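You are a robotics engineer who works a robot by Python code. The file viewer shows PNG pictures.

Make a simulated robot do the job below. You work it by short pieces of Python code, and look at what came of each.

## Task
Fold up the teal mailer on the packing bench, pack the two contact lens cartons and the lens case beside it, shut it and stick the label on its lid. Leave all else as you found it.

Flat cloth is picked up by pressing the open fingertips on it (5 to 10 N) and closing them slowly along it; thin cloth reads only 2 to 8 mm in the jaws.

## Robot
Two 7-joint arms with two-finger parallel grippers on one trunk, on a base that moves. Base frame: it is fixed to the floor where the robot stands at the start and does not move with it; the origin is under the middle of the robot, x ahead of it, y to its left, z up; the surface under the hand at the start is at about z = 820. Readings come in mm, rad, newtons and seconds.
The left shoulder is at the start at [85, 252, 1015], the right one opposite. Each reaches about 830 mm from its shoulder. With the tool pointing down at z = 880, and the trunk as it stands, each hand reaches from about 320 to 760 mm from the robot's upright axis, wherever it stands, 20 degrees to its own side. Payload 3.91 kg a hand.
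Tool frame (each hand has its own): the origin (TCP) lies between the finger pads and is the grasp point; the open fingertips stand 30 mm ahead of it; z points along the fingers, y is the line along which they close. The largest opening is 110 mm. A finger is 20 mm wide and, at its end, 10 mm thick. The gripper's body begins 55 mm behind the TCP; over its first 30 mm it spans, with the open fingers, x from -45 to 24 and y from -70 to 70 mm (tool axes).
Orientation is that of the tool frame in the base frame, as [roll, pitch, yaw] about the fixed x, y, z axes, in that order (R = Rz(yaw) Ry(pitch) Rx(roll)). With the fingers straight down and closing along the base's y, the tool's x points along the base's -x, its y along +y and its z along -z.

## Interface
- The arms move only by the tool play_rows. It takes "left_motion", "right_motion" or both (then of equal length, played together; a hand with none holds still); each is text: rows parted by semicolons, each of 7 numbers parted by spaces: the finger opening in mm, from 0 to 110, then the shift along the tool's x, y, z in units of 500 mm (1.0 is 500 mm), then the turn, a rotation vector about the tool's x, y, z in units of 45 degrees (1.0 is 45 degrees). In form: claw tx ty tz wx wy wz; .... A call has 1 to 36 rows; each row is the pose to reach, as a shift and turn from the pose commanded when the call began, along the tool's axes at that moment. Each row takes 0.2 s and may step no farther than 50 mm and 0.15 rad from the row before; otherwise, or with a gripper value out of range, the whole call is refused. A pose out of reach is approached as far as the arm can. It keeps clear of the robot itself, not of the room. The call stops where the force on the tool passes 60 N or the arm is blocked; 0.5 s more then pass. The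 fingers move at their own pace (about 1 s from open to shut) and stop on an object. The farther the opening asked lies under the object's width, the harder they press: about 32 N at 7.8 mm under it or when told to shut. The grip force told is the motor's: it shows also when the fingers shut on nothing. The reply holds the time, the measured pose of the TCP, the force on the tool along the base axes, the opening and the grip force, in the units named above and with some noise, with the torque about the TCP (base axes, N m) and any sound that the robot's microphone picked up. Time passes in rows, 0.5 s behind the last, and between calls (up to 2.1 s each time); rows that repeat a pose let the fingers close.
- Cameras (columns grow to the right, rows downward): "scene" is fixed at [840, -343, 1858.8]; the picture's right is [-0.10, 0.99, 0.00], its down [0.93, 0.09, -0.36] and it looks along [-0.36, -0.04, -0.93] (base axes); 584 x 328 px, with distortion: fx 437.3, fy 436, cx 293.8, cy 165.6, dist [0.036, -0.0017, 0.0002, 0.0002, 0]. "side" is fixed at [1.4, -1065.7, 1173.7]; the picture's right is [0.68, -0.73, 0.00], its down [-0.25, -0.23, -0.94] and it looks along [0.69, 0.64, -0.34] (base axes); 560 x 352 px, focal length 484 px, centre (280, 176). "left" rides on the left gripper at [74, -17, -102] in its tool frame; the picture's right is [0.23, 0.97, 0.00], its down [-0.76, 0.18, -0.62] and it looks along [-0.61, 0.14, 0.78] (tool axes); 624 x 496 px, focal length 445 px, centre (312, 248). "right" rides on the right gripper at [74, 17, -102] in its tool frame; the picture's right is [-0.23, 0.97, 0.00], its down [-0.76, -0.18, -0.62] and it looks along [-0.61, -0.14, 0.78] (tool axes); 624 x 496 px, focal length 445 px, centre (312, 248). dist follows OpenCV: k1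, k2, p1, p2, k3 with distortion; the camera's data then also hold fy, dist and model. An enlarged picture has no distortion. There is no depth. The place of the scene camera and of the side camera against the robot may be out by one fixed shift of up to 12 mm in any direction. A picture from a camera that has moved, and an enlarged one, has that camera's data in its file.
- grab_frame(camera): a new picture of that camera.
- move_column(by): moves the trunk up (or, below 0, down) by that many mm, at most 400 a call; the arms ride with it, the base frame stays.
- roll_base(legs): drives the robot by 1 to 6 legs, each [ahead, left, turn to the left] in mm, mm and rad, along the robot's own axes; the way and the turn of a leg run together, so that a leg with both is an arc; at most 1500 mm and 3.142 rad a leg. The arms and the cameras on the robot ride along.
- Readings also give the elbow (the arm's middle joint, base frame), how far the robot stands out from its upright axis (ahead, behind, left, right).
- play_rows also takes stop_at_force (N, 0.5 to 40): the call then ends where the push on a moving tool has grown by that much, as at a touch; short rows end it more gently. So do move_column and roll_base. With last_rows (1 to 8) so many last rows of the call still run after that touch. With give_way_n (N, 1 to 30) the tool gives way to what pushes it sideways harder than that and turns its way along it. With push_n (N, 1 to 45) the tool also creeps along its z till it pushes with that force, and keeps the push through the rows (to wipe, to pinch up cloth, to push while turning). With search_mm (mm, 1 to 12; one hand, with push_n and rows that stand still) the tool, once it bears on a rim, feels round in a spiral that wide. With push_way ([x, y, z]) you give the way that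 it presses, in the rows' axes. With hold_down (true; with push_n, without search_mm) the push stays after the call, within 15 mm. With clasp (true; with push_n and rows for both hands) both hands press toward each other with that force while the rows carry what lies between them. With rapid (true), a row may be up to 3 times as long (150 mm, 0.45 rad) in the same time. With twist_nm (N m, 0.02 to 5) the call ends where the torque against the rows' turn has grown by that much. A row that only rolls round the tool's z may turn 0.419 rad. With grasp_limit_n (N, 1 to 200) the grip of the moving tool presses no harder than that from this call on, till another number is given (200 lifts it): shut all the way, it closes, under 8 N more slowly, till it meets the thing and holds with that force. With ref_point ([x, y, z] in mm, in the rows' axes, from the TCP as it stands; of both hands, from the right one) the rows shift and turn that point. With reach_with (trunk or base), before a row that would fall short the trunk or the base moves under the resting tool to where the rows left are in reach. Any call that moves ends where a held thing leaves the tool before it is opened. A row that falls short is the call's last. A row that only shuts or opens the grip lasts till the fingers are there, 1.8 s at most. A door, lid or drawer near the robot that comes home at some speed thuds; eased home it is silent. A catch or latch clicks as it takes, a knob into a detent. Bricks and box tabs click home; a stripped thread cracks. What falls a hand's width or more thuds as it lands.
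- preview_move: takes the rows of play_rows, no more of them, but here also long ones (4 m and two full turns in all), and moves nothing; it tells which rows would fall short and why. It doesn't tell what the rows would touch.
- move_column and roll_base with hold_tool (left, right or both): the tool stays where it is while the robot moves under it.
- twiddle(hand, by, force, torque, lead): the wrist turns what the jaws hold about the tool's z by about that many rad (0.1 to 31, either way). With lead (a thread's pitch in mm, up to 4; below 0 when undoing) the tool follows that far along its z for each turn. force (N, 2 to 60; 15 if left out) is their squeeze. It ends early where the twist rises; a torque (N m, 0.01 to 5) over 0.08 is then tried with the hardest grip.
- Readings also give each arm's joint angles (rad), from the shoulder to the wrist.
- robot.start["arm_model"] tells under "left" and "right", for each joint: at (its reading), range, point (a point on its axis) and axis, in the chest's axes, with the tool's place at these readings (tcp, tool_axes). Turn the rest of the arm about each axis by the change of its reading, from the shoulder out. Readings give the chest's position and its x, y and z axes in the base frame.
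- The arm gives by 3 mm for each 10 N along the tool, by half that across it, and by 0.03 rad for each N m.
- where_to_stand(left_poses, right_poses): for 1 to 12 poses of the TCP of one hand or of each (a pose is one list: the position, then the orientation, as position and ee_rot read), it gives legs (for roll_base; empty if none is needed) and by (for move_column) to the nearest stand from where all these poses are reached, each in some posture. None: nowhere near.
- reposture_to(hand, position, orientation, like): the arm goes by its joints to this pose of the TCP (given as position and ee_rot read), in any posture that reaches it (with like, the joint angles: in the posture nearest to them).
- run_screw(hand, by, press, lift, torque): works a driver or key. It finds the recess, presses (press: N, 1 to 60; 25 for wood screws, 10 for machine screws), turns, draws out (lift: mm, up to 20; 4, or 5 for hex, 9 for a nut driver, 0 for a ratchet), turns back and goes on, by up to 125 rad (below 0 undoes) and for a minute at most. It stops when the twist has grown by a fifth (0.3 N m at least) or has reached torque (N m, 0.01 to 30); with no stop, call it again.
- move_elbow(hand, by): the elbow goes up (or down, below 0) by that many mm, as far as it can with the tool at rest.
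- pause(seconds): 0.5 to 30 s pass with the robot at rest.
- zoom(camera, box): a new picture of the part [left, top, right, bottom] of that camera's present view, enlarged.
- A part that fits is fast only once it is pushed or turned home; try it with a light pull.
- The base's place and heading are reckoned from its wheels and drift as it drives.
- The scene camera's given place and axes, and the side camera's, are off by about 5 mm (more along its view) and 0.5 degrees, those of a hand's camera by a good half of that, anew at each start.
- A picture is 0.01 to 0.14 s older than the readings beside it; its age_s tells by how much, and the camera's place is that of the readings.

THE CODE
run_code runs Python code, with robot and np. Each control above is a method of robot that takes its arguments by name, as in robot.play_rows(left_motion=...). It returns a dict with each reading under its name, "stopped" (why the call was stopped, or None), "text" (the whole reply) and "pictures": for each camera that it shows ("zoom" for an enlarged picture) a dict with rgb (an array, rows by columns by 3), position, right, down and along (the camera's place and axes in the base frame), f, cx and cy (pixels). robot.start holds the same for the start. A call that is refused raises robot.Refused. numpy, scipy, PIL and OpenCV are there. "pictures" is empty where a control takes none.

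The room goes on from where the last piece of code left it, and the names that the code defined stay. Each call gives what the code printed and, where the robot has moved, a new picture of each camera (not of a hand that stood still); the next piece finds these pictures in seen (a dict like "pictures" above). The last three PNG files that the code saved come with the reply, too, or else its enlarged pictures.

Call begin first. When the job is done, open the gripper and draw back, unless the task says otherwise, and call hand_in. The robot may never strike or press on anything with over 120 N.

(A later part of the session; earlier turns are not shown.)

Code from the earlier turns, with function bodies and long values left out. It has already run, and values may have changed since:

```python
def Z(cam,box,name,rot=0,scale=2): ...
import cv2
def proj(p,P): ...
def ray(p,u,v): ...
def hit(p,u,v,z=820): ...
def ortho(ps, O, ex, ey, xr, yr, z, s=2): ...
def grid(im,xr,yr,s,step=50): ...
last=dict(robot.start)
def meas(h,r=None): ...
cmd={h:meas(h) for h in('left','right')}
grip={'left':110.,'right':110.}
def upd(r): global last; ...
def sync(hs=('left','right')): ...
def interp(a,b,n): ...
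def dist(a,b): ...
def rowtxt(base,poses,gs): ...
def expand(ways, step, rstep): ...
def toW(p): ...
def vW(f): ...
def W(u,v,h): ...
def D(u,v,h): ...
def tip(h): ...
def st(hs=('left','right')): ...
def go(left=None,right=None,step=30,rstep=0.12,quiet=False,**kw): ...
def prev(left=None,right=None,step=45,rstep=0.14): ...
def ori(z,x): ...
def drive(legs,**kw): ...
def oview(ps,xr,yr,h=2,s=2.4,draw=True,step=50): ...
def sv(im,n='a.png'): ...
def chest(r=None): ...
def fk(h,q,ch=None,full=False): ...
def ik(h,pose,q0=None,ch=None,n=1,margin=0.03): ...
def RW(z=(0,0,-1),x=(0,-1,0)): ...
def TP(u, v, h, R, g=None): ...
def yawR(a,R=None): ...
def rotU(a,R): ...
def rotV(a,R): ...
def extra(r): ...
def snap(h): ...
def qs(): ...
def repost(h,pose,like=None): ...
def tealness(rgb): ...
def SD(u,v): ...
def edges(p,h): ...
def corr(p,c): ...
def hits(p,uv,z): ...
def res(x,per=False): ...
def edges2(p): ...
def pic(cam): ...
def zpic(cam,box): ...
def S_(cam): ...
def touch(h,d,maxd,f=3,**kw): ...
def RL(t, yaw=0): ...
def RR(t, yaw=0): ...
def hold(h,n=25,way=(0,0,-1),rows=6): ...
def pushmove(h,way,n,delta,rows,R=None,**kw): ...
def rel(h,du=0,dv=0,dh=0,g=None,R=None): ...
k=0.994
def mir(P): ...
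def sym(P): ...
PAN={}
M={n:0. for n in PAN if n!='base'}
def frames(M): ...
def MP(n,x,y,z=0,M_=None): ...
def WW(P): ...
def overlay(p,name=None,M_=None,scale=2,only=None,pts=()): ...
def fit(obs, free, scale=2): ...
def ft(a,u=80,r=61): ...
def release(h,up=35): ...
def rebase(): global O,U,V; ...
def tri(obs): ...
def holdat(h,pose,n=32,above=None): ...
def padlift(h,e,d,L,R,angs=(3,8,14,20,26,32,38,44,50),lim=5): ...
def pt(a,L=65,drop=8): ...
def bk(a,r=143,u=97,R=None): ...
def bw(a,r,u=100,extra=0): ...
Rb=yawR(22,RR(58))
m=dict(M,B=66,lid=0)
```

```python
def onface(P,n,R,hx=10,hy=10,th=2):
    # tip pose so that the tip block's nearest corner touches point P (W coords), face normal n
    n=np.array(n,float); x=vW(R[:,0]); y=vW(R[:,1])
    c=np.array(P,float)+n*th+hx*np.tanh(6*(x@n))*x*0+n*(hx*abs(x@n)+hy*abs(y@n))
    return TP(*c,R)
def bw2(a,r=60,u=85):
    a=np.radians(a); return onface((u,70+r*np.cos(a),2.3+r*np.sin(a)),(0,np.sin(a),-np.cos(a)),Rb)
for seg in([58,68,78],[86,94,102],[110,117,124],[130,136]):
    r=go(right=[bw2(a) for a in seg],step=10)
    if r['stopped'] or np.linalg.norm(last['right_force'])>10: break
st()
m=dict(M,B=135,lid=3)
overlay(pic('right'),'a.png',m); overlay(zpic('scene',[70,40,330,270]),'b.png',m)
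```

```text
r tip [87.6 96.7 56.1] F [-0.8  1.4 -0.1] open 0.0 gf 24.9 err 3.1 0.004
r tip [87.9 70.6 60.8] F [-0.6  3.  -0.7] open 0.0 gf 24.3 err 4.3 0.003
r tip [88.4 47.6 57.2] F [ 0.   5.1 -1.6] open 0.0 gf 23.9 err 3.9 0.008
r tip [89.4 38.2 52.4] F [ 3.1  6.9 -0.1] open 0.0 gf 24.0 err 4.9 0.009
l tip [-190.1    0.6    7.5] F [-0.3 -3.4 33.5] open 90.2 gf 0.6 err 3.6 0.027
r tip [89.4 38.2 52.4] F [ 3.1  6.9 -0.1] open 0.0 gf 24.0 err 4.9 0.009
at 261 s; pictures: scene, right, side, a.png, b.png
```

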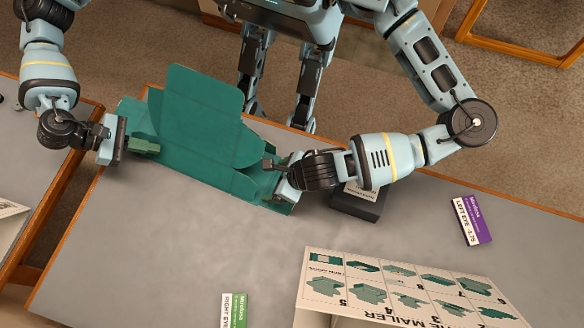

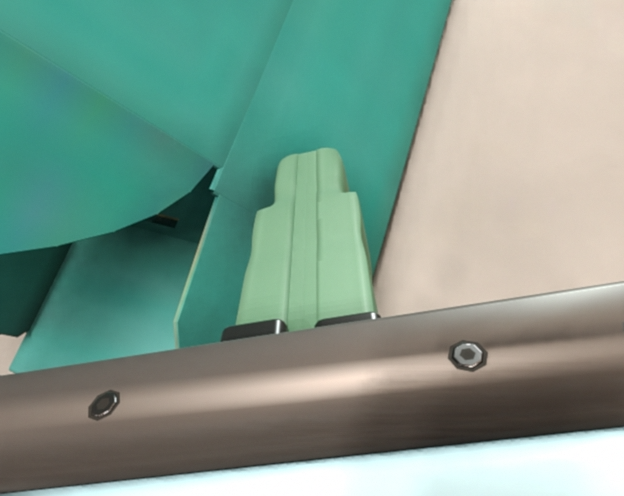

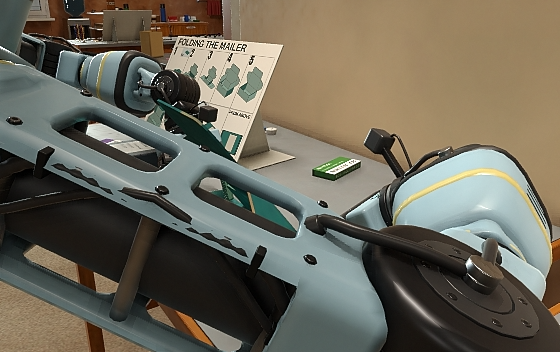

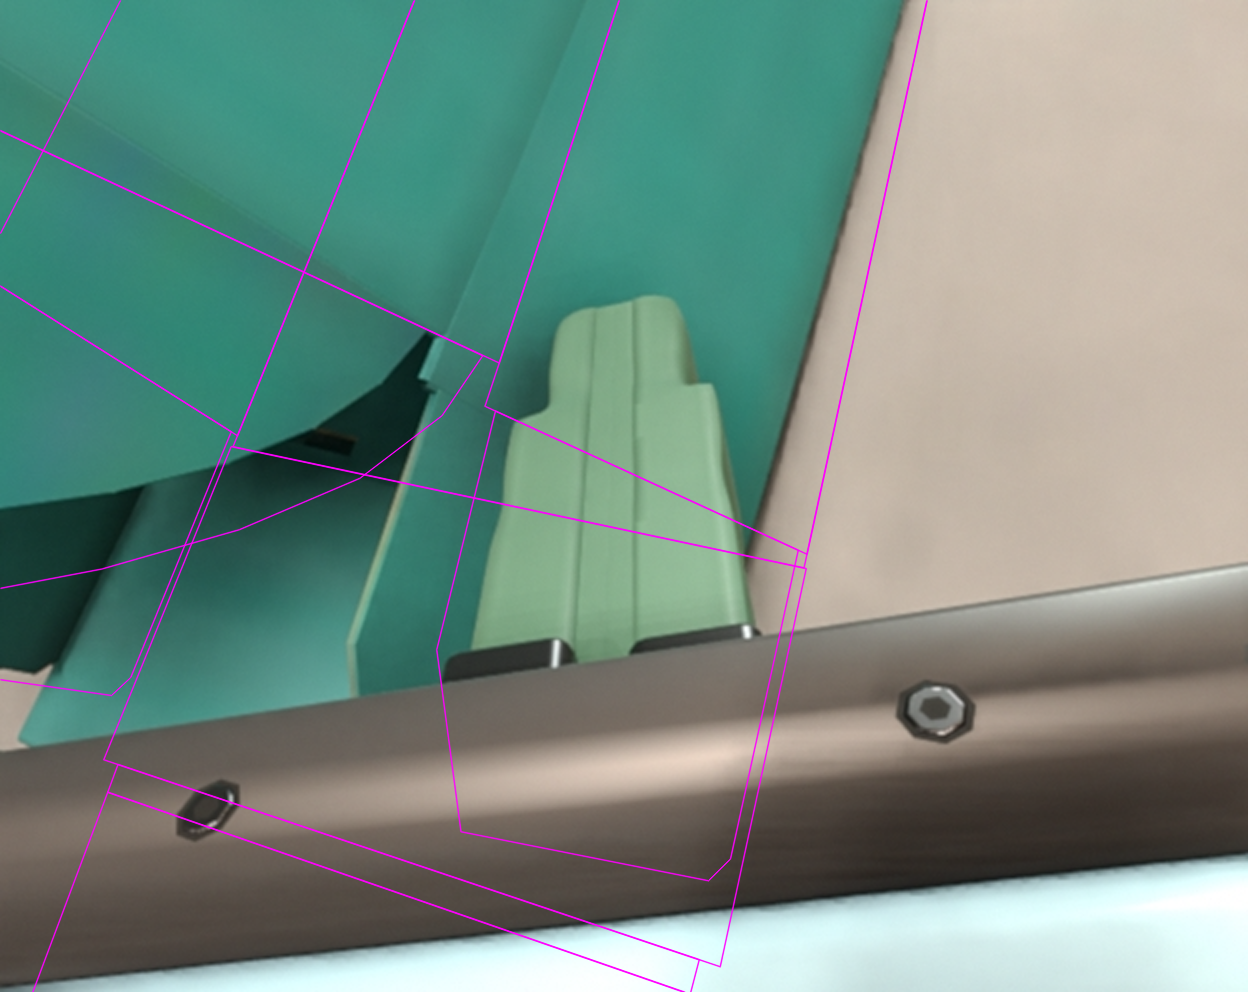

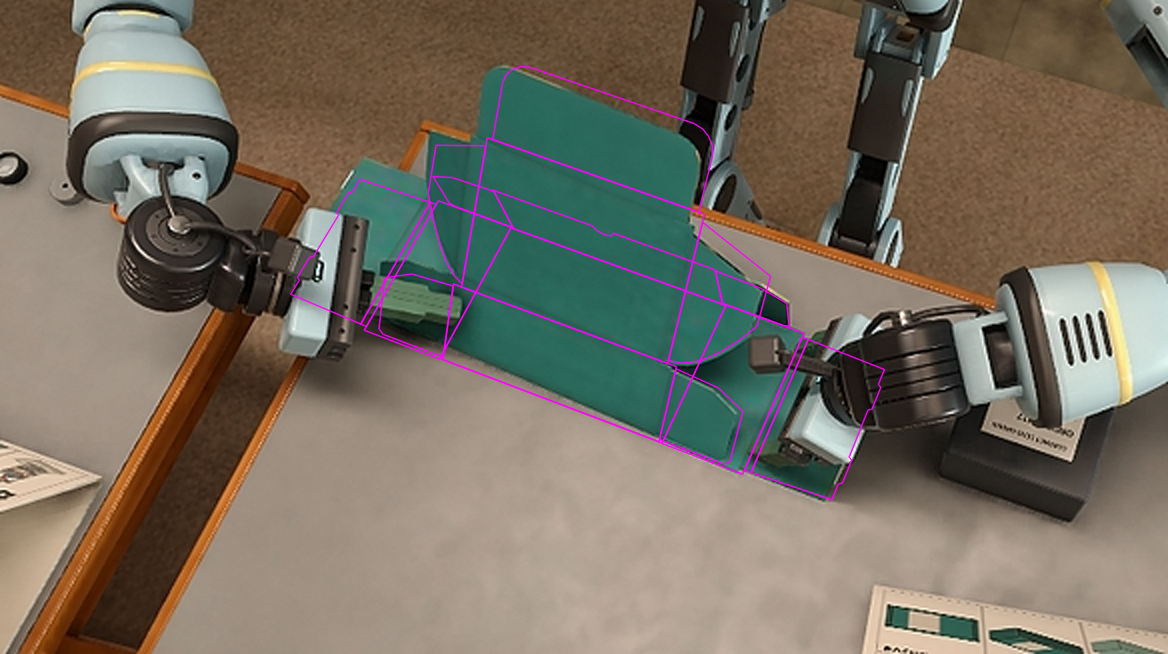

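```python
pr=pic('right'); pc=zpic('scene',[70,40,330,270]); M.update(B=128,lid=3)
fit([(pr,'B',106,146,423,378),(pr,'Sr',185.5,-70.5,20,740),(pr,'eBr',146,141,352,645),(pr,'lid',98,146,437,335),
     (pc,'Ir',265.5,-64,360,160),(pc,'Il',-265.5,64,832,499),(pc,'eFr',171.5,-126,428,133),(pc,'lid',-98,282,690,222),(pc,'eFl',-171.5,-126,787,297)],['u','v','yaw','B','lid'])
overlay(pr,'a.png'); overlay(pc,'b.png')
```

```text
{'u': 2.0, 'v': -18.0, 'yaw': -1.6, 'B': 119.9, 'lid': 5.1} res 22.1
at 261 s; pictures: a.png, b.png
```

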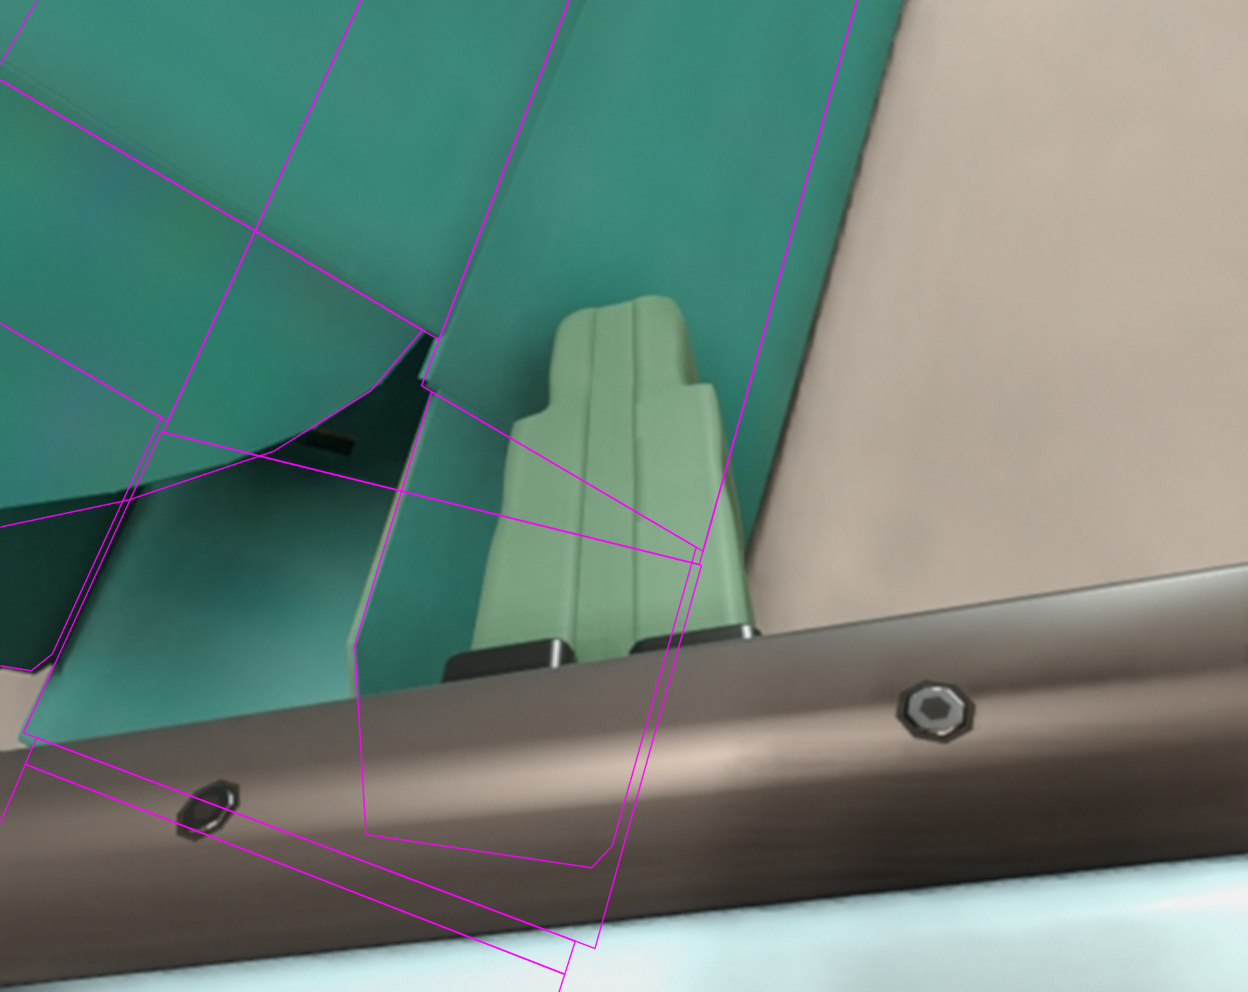

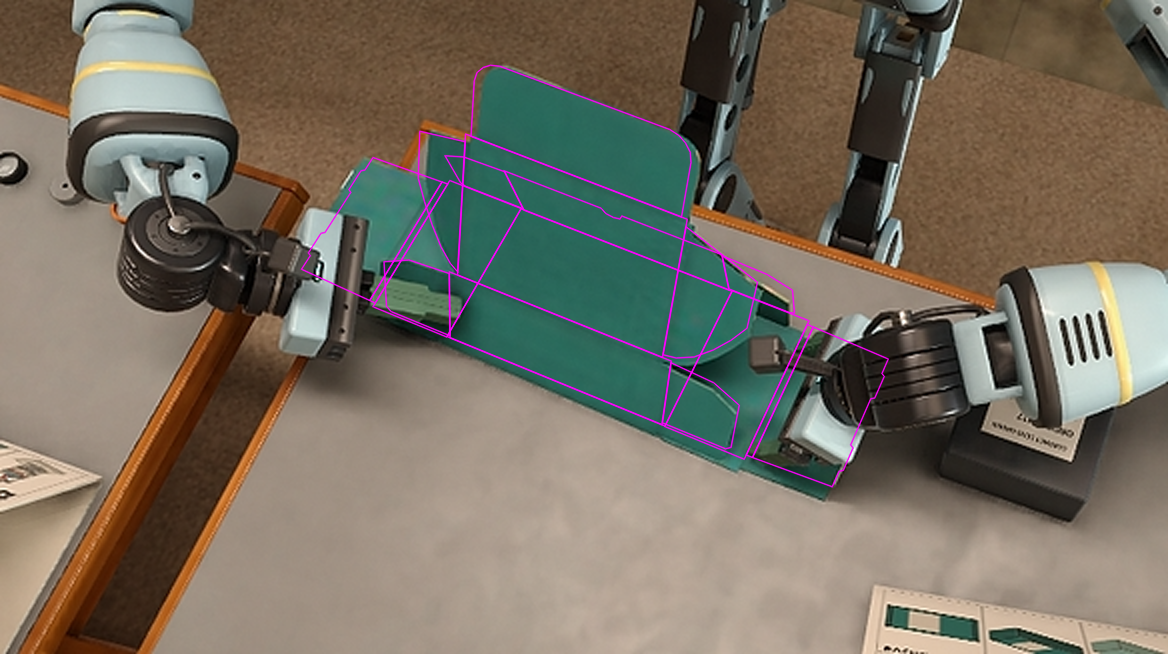

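```python
for i in range(3):
    r=go(right=rel('right',0,1,-3.5),step=4)
    if vW(last['right_force'])[2]>4: break
pr=pic('right'); pc=zpic('scene',[70,40,330,270]); M.update(u=0,v=-8,yaw=-2,B=133,lid=3)
overlay(pr,'a.png'); overlay(pc,'b.png'); pl=pic('left'); overlay(pl,'c.png')
```

```text
r tip [89.6 38.5 48.4] F [2.4 4.4 0.1] open 0.0 gf 24.6 err 4.9 0.008
r tip [89.9 38.9 47.1] F [2.6 1.8 3.6] open 0.0 gf 24.2 err 5.0 0.006
r tip [88.4 39.5 42.7] F [0.9 0.8 5.4] open 0.0 gf 24.3 err 3.5 0.007
at 262 s; pictures: scene, right, side, a.png, b.png, c.png
```

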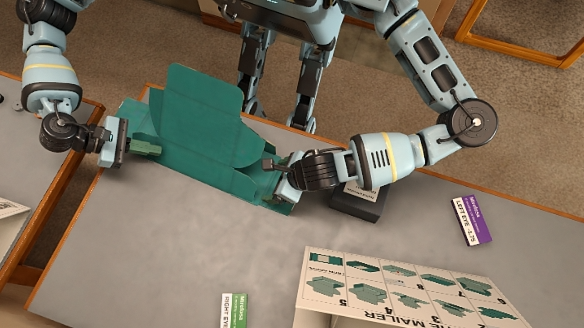

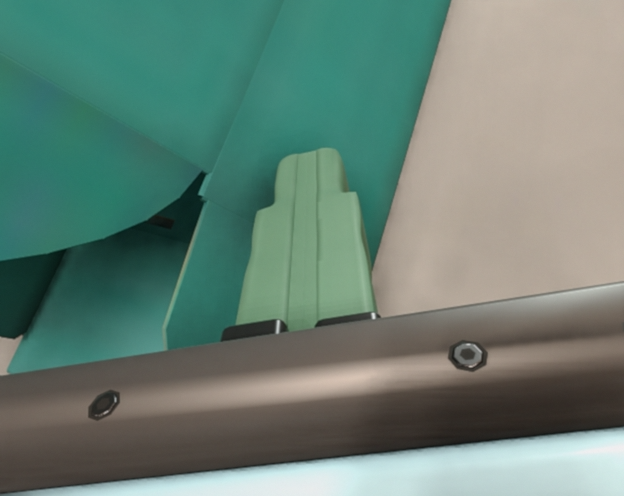

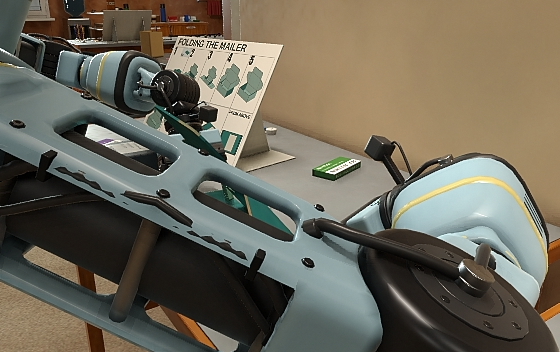

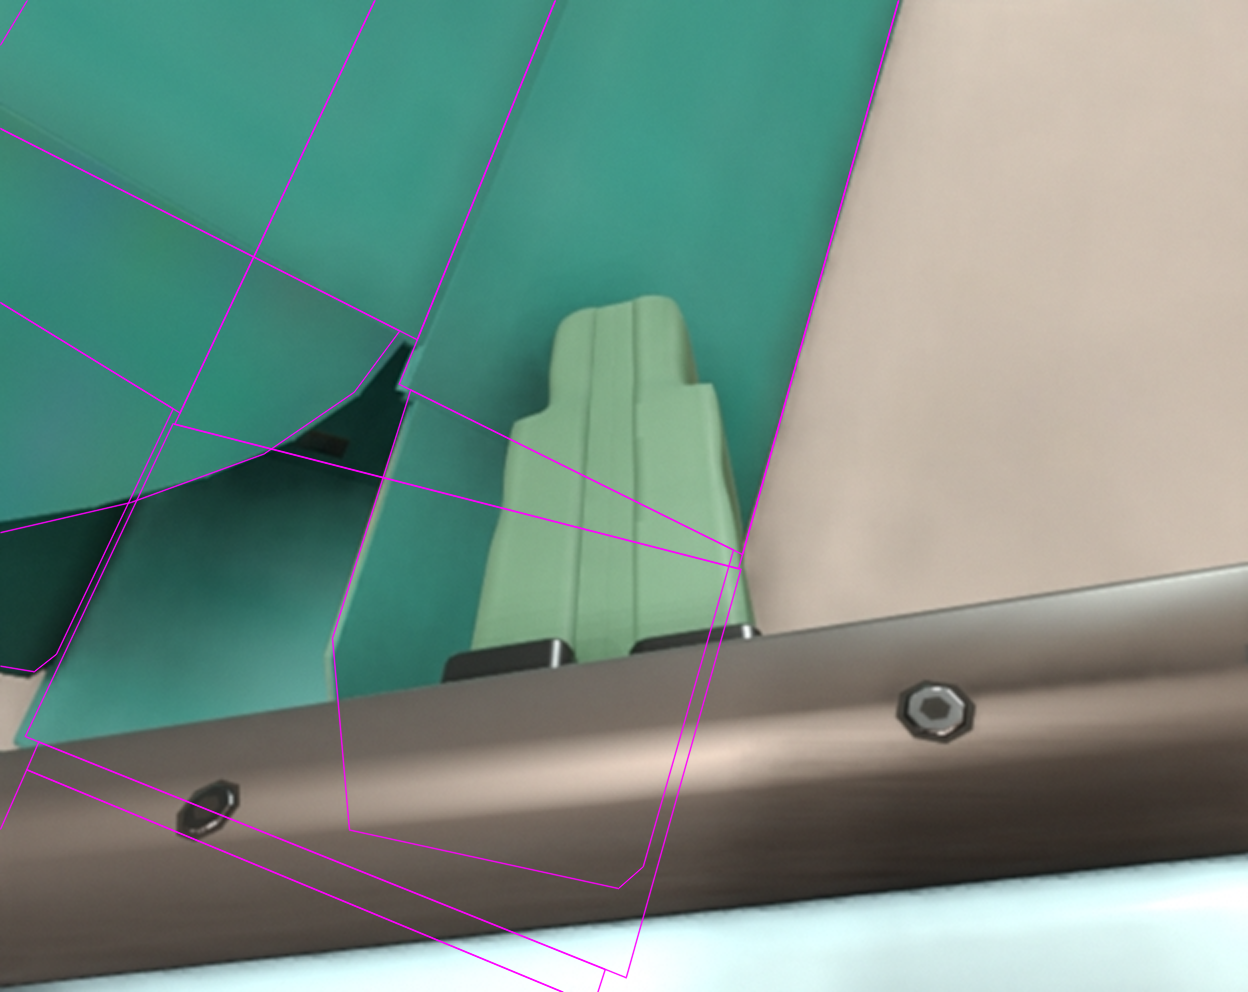

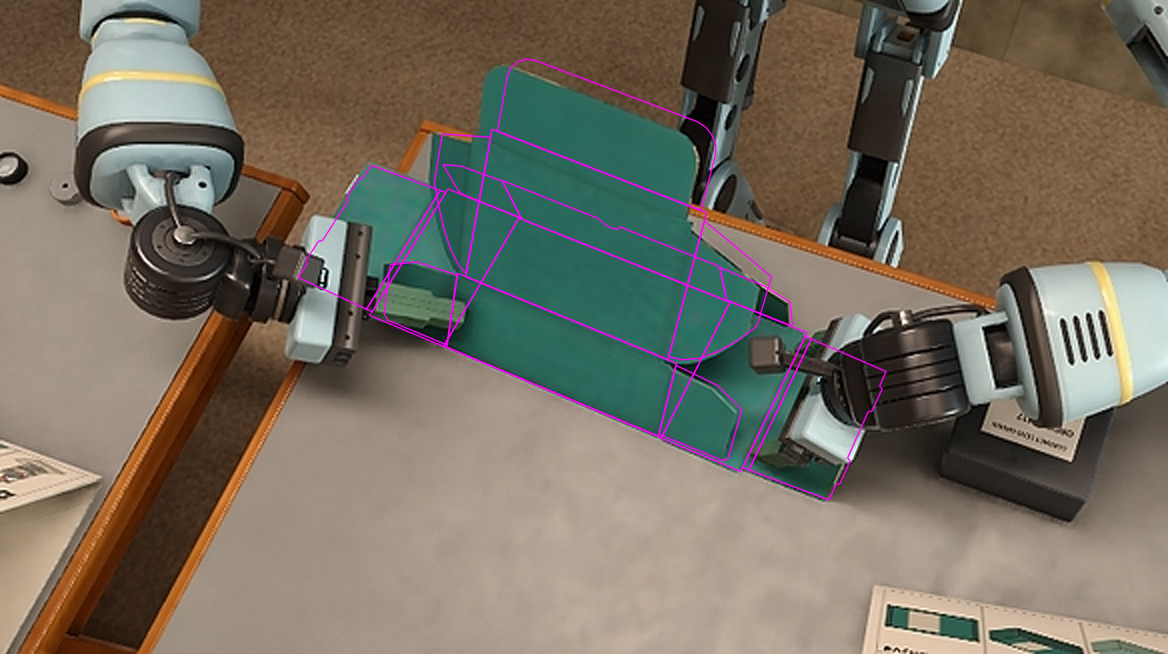

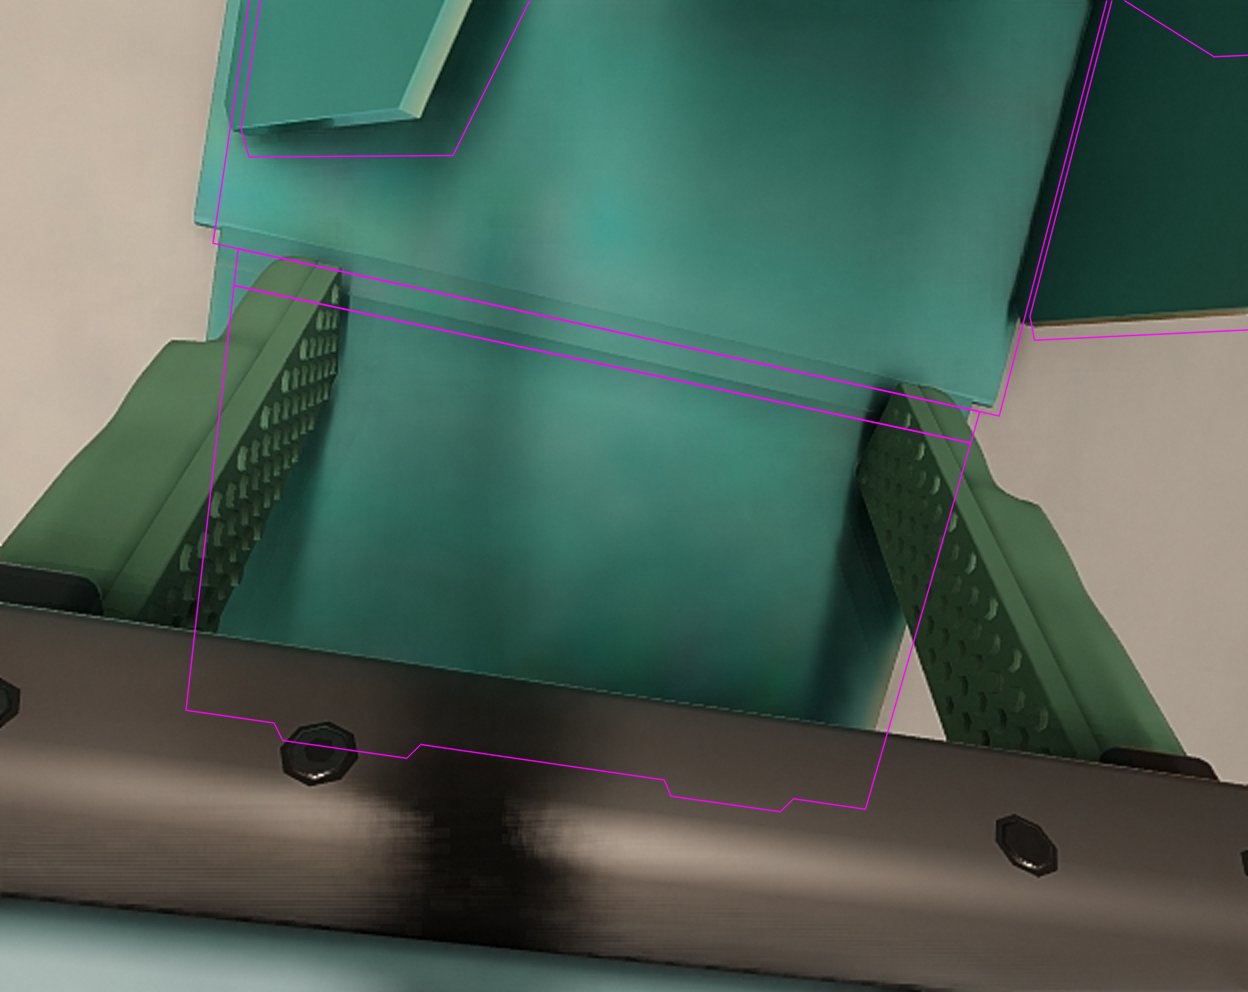

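```python
r=go(right=rel('right',0,-4,-5),step=3)
pr=pic('right'); overlay(pr,'a.png',dict(M,B=137))
go(right=[rel('right',0,12,12),rel('right',0,35,20),rel('right',0,70,20),rel('right',40,90,60)],step=10)
M.update(B=90,lid=0,u=1.5,v=-7)
pr=pic('right'); pc=zpic('scene',[70,40,330,270])
overlay(pr,'b.png'); overlay(pc,'c.png')
```

```text
r tip [87.9 34.8 40. ] F [1.6 0.7 7.7] open 0.0 gf 24.1 err 3.5 0.007
r tip [128.  124.7  97.7] F [ 0.2 -0.   0.4] open 0.0 gf 24.8 err 3.0 0.004
at 267 s; pictures: scene, right, side, a.png, b.png, c.png
```

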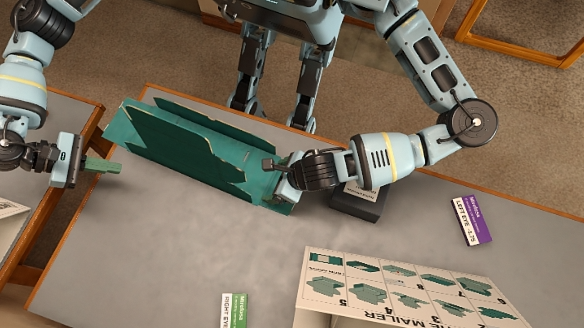

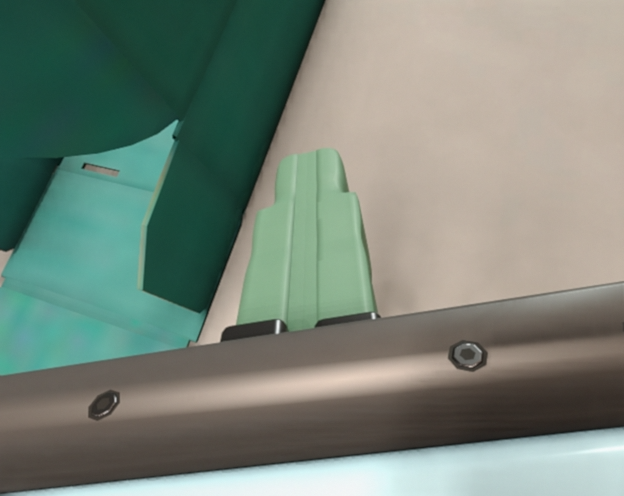

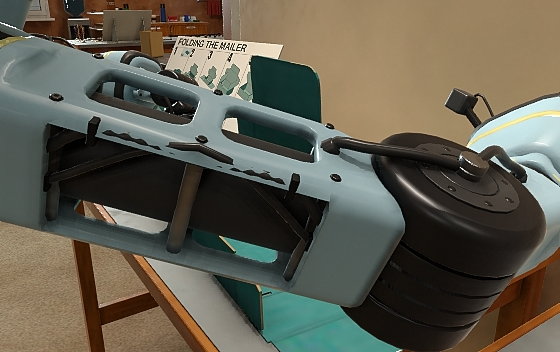

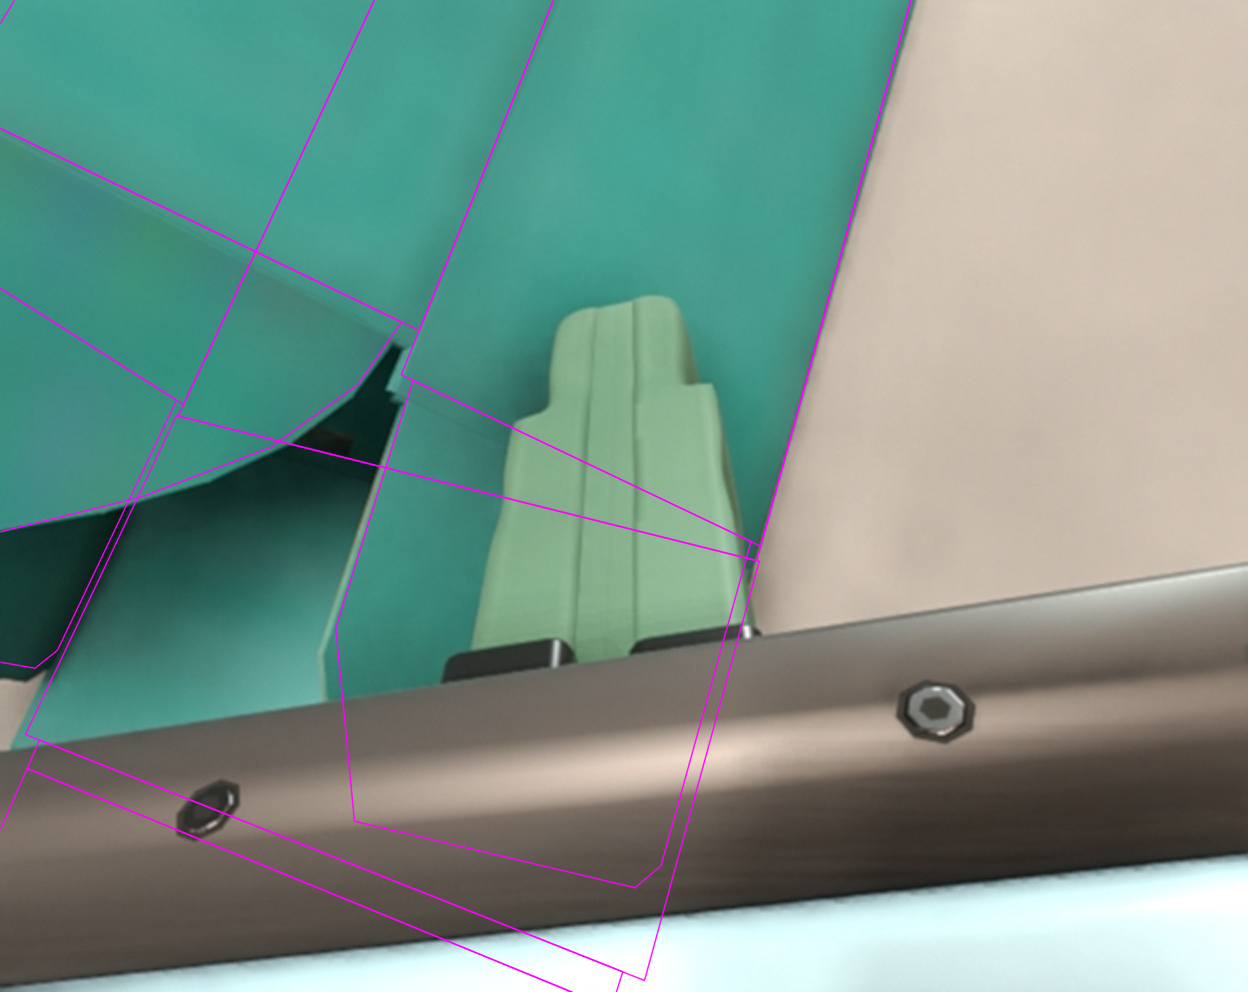

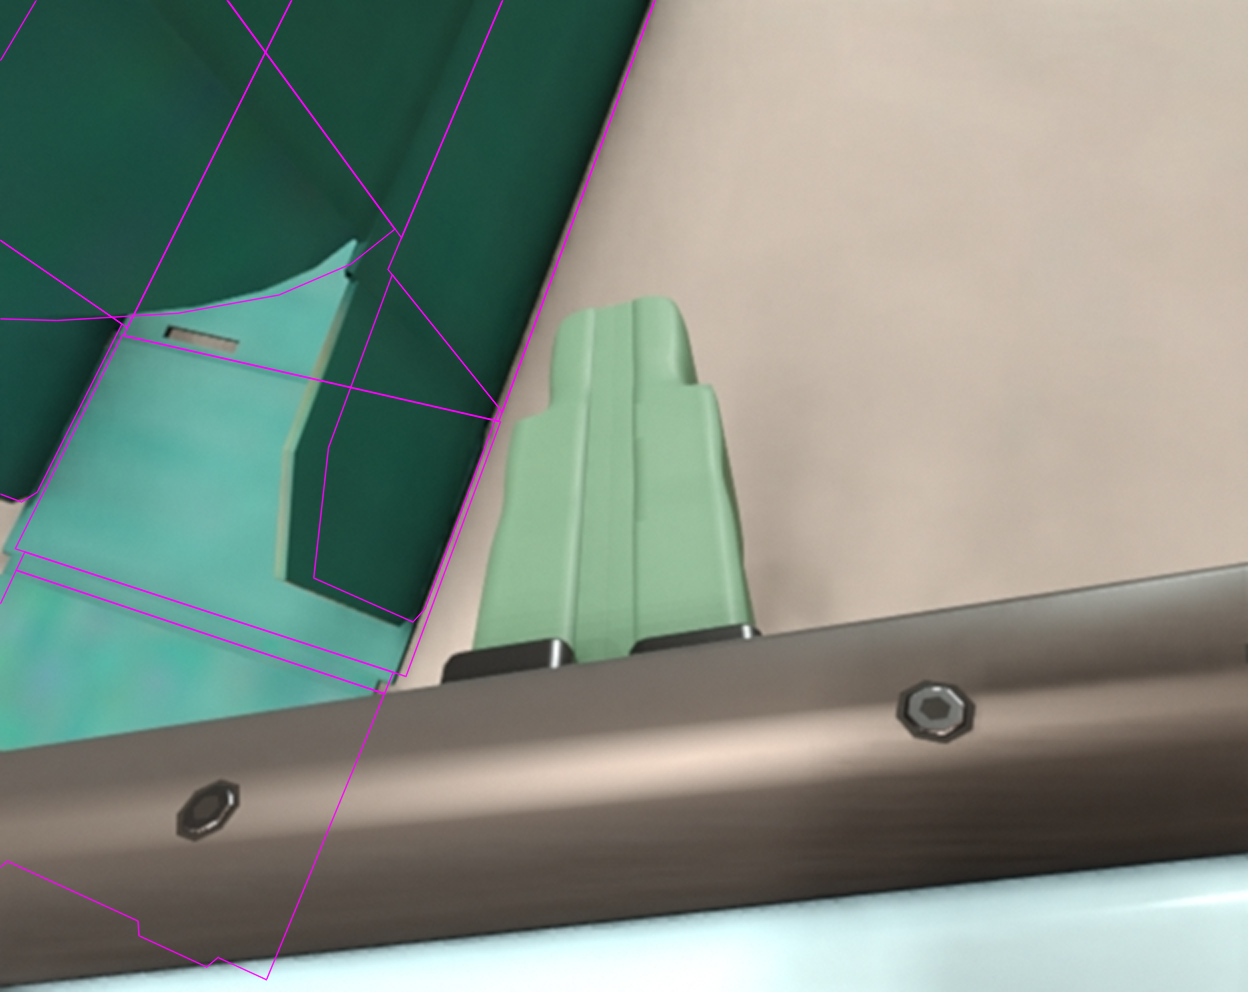

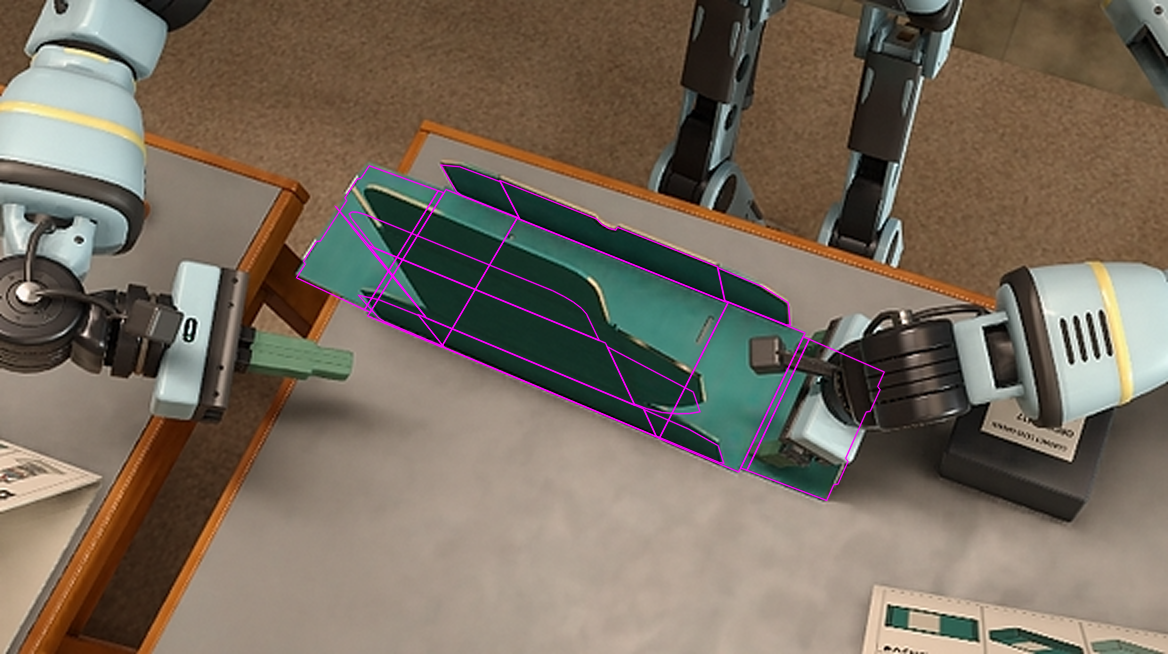

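```python
M['dr']=27
fit([(pr,'B',106,146,346,272),(pr,'Sr',185.5,-70.5,3,553),(pr,'eBr',146,141,286,448),(pr,'Sr',185.5,71,396,682),(pr,'eBr',171.5,128,276,578),
     (pc,'Ir',265.5,-64,369,166),(pc,'Ir',265.5,64,297,277),(pc,'Il',-265.5,64,829,500),(pc,'lid',-98,282,616,324),(pc,'eFl',-171.5,-126,788,301),(pc,'eFr',171.5,-126,441,163),(pc,'dl',-164,251,701,374),(pc,'dr',164,251,351,192)],['u','v','yaw','B','lid','F','dr'])
def panel_pts(M_,sp=5):
    T=frames(M_); out={}
    for n,(_,_,_,poly) in PAN.items():
        if n not in _pp:
            P=np.array(poly,np.float32); pts=[]
            for i in range(len(P)):
                a,b=P[i],P[(i+1)%len(P)]; m=max(1,int(np.linalg.norm(b-a)/3)); pts+=[a+(b-a)*t for t in np.arange(m)/m]
            for x in np.arange(P[:,0].min(),P[:,0].max(),sp):
                for y in np.arange(P[:,1].min(),P[:,1].max(),sp):
                    if cv2.pointPolygonTest(P,(float(x),float(y)),False)>0: pts.append(np.array([x,y]))
            _pp[n]=np.c_[np.array(pts)*k,np.full(len(pts),-1.0)]
        R,t=T[n]; out[n]=_pp[n]@R.T+t
    return out
_pp={}
def gboxes(h,g):
    s=-1 if h=='left' else 1; a=g/2; B={}
    for nm,sg in(('A',1),('B',-1)):
        yy=lambda y0,y1:sorted((sg*y0,sg*y1))
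        B['tip'+nm]=([-10,10],yy(a,a+10),[6,30]); B['fin'+nm]=([-11,11],yy(a,a+14),[-44,6]); B['blk'+nm]=([-14,14],yy(a,a+17),[-56,-44])
    w=max(63,a+16)
    B['body']=([-25,25],[-w,w],[-118,-55]); B['rear']=([-47,-24],[-16,16],[-110,-62])
    B['neck']=([-38,38],[-38,38],[-150,-118]); B['cam']=([55,96],[s*17-17,s*17+17],[-130,-90]); B['brk']=([20,60],[s*8-12,s*8+12],[-135,-105])
    return B
def clear(h,pose,M_=None,g=None,arm=True,skip=(),thr=12,q0=None):
    g=pose[2] if len(pose)>2 else (grip[h] if g is None else g)
    PP=panel_pts(M_ or M); out=[]
    seg=None
    if arm:
        s=ik(h,pose[:2],q0=q0)
        if s: _,_,pts,_=fk(h,s[0][0],full=True); seg=(pts[5],pts[3])
        else: out.append((-99,'noIK',''))
    for n,P in PP.items():
        Pw=WW(P); L=(Pw-pose[0])@pose[1]
        for bn,b in gboxes(h,g).items():
            if (bn[:3],n) in skip or bn[:3] in skip: continue
            b=np.array(b,float); q=np.abs(L-b.mean(1))-(b[:,1]-b[:,0])/2
            d=(np.linalg.norm(np.maximum(q,0),axis=1)+np.minimum(q.max(1),0)).min()-1
            if d<thr: out.append((round(float(d),1),bn,n))
        if seg is not None:
            a,b=seg; t=np.clip((Pw-a)@(b-a)/((b-a)@(b-a)),0,1); rad=np.where(t<0.15,52,66)
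            d=(np.linalg.norm(Pw-(a+t[:,None]*(b-a)),axis=1)-rad).min()
            if d<thr: out.append((round(float(d),1),'arm',n))
    return sorted(out)[:5]
rebase()
def earpose(name,a,R,r=48,h=24):
    s=1 if name[2]=='r' else -1; f=1 if name[1]=='B' else -1; a=np.radians(a)
    d=np.array([s*np.cos(a),-f*np.sin(a),0]); n=np.array([s*np.sin(a),f*np.cos(a),0])
    return onface(np.array([s*105.4,f*69.7,h])+r*d,n,R)
def Rear(name,a):
    s=1 if name[2]=='r' else -1
    if name[1]=='F': return RW()
    t=np.interp(a,[0,50,100,137],[45,45,25,12]); b=np.interp(a,[0,30,90,137],[0,0,20,22])
    return rotU(b,rotV(s*t,RW()))
print(vW(Rear('eBr',70)[:,2]).round(2))
for nm in('eBr','eFr'):
    for a in(-15,0,20,45,70,90,110,137):
        m=dict(M,B=92); m[nm]=max(a,0)
        if nm=='eFr': m['eBr']=90
        print(nm,a,clear('right',earpose(nm,a,Rear(nm,a)),m,0,skip=[('tip',nm)]))
```

```text
{'u': 3.4, 'v': -9.1, 'yaw': -2.1, 'B': 96.0, 'lid': -3.4, 'F': 90.5, 'dr': 28.5} res 4.5
[-0.6   0.18 -0.78]
eBr -15 []
eBr 0 [(-0.0, 'finA', 'eBr'), (0.1, 'finB', 'eBr')]
eBr 20 [(5.5, 'finA', 'eBr'), (8.5, 'finB', 'eBr')]
eBr 45 [(9.3, 'finA', 'eBr'), (11.9, 'body', 'dr')]
eBr 70 [(9.1, 'body', 'dr'), (9.1, 'finA', 'eBr')]
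eBr 90 [(5.5, 'rear', 'dr'), (8.2, 'finA', 'eBr')]
eBr 110 [(7.2, 'finA', 'eBr'), (8.0, 'rear', 'dr')]
eBr 137 [(5.9, 'finA', 'eBr')]
eFr -15 []
eFr 0 [(-0.5, 'finA', 'eFr'), (-0.5, 'finB', 'eFr')]
eFr 20 [(-1.5, 'finA', 'eFr'), (3.2, 'finB', 'eFr')]
eFr 45 [(-1.9, 'finA', 'eFr'), (6.8, 'finB', 'eFr')]
eFr 70 [(-2.8, 'finA', 'eFr'), (9.4, 'finB', 'eFr')]
eFr 90 [(-4.0, 'finA', 'eFr'), (10.0, 'finB', 'eFr')]
eFr 110 [(-3.1, 'finA', 'eFr'), (8.9, 'finB', 'eFr'), (10.5, 'finB', 'eBr'), (11.0, 'finA', 'eBr'), (11.9, 'tipB', 'eBr')]
eFr 137 [(-2.8, 'finA', 'eFr'), (5.6, 'finB', 'eFr')]
at 267 s; pictures: none, as the robot has not moved
```

```python
Rc=rotU(35,rotV(15,RW()))
def bin_(a,r=62,u=60):
    a=np.radians(a); return onface((u,70+r*np.cos(a),2.3+r*np.sin(a)),(0,-np.sin(a),np.cos(a)),Rc,th=0)
path=[TP(230,120,130,yawR(10,RR(45))),TP(220,-20,150,rotV(30,RW())),TP(90,-10,120,Rc),bin_(112)]
def chk(h,path,M_=None,g=None,n=4,**kw):
    cur=cmd[h]; worst=[]
    for i,w in enumerate(path):
        gg=w[2] if len(w)>2 else (grip[h] if g is None else g); g=gg
        res=[]
        for p in interp(cur,w[:2],n): res+=clear(h,p,M_,gg,**kw)
        cur=w[:2]
        if res: print(' seg',i,sorted(set(res))[:4])
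chk('right',path); print(clear('right',bin_(82),dict(M,B=82)))
prev(right=path)
```

```text
seg 2 [(-99, 'noIK', '')]
 seg 3 [(-99, 'noIK', '')]
[(1.6, 'tipB', 'B'), (2.1, 'tipA', 'B'), (5.3, 'tipA', 'lid'), (5.3, 'tipB', 'lid')]
21 rows: right hand would fall short: row 18, 19 (row 18: joint 4 at its end (1 is at the shoulder); short by 15.0 mm and 0.07 rad; another posture of the arm reaches the last pose; with reach_with the robot looks for a place from which the rows are in reach)
at 267 s; pictures: scene, side
```

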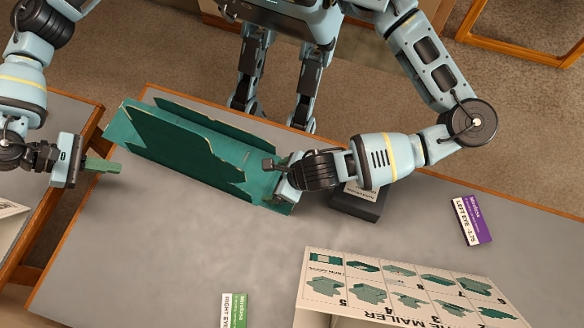

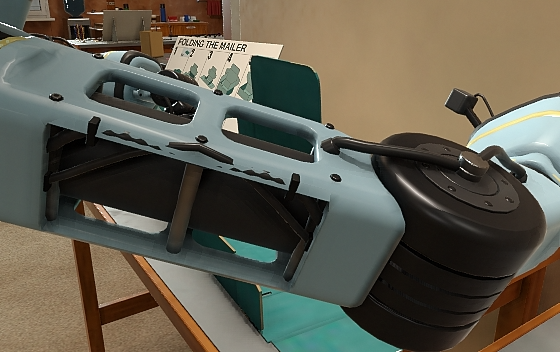

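```python
Rc=rotU(26,rotV(8,RW()))
path=[TP(230,120,130,yawR(10,RR(45))),TP(215,0,130,rotV(25,RW())),TP(90,10,105,Rc),bin_(112)]
chk('right',path); print(clear('right',bin_(82),dict(M,B=82)))
r=prev(right=path)
if 'every row' in r['text']:
    go(right=path)
    go(right=[bin_(a) for a in(100,94,88,82)],step=5)
    overlay(pic('right'),'a.png',dict(M,B=82))
    go(right=[bin_(100),bin_(115),TP(90,10,105,Rc)],step=12)
    pr=pic('right'); pc=zpic('scene',[70,40,330,270])
    overlay(pr,'b.png',dict(M,B=90)); overlay(pc,'c.png',dict(M,B=90))
```

```text
seg 3 [(11.2, 'body', 'dr')]
[(1.3, 'tipB', 'B'), (1.7, 'tipA', 'B'), (4.7, 'tipA', 'lid'), (4.7, 'tipB', 'lid')]
20 rows: every row is in reach
r tip [63.1 37.8 53.5] F [ 0.1 -0.5  0.7] open 0.0 gf 24.2 err 4.1 0.008
r tip [62.7 69.3 62.6] F [ 0.5 -0.7 -0.4] open 0.0 gf 23.9 err 3.7 0.008
r tip [ 94.1  11.5 103.6] F [-0.1  0.3  0.1] open 0.0 gf 23.8 err 4.8 0.009
at 276 s; pictures: scene, right, side, a.png, b.png, c.png
```

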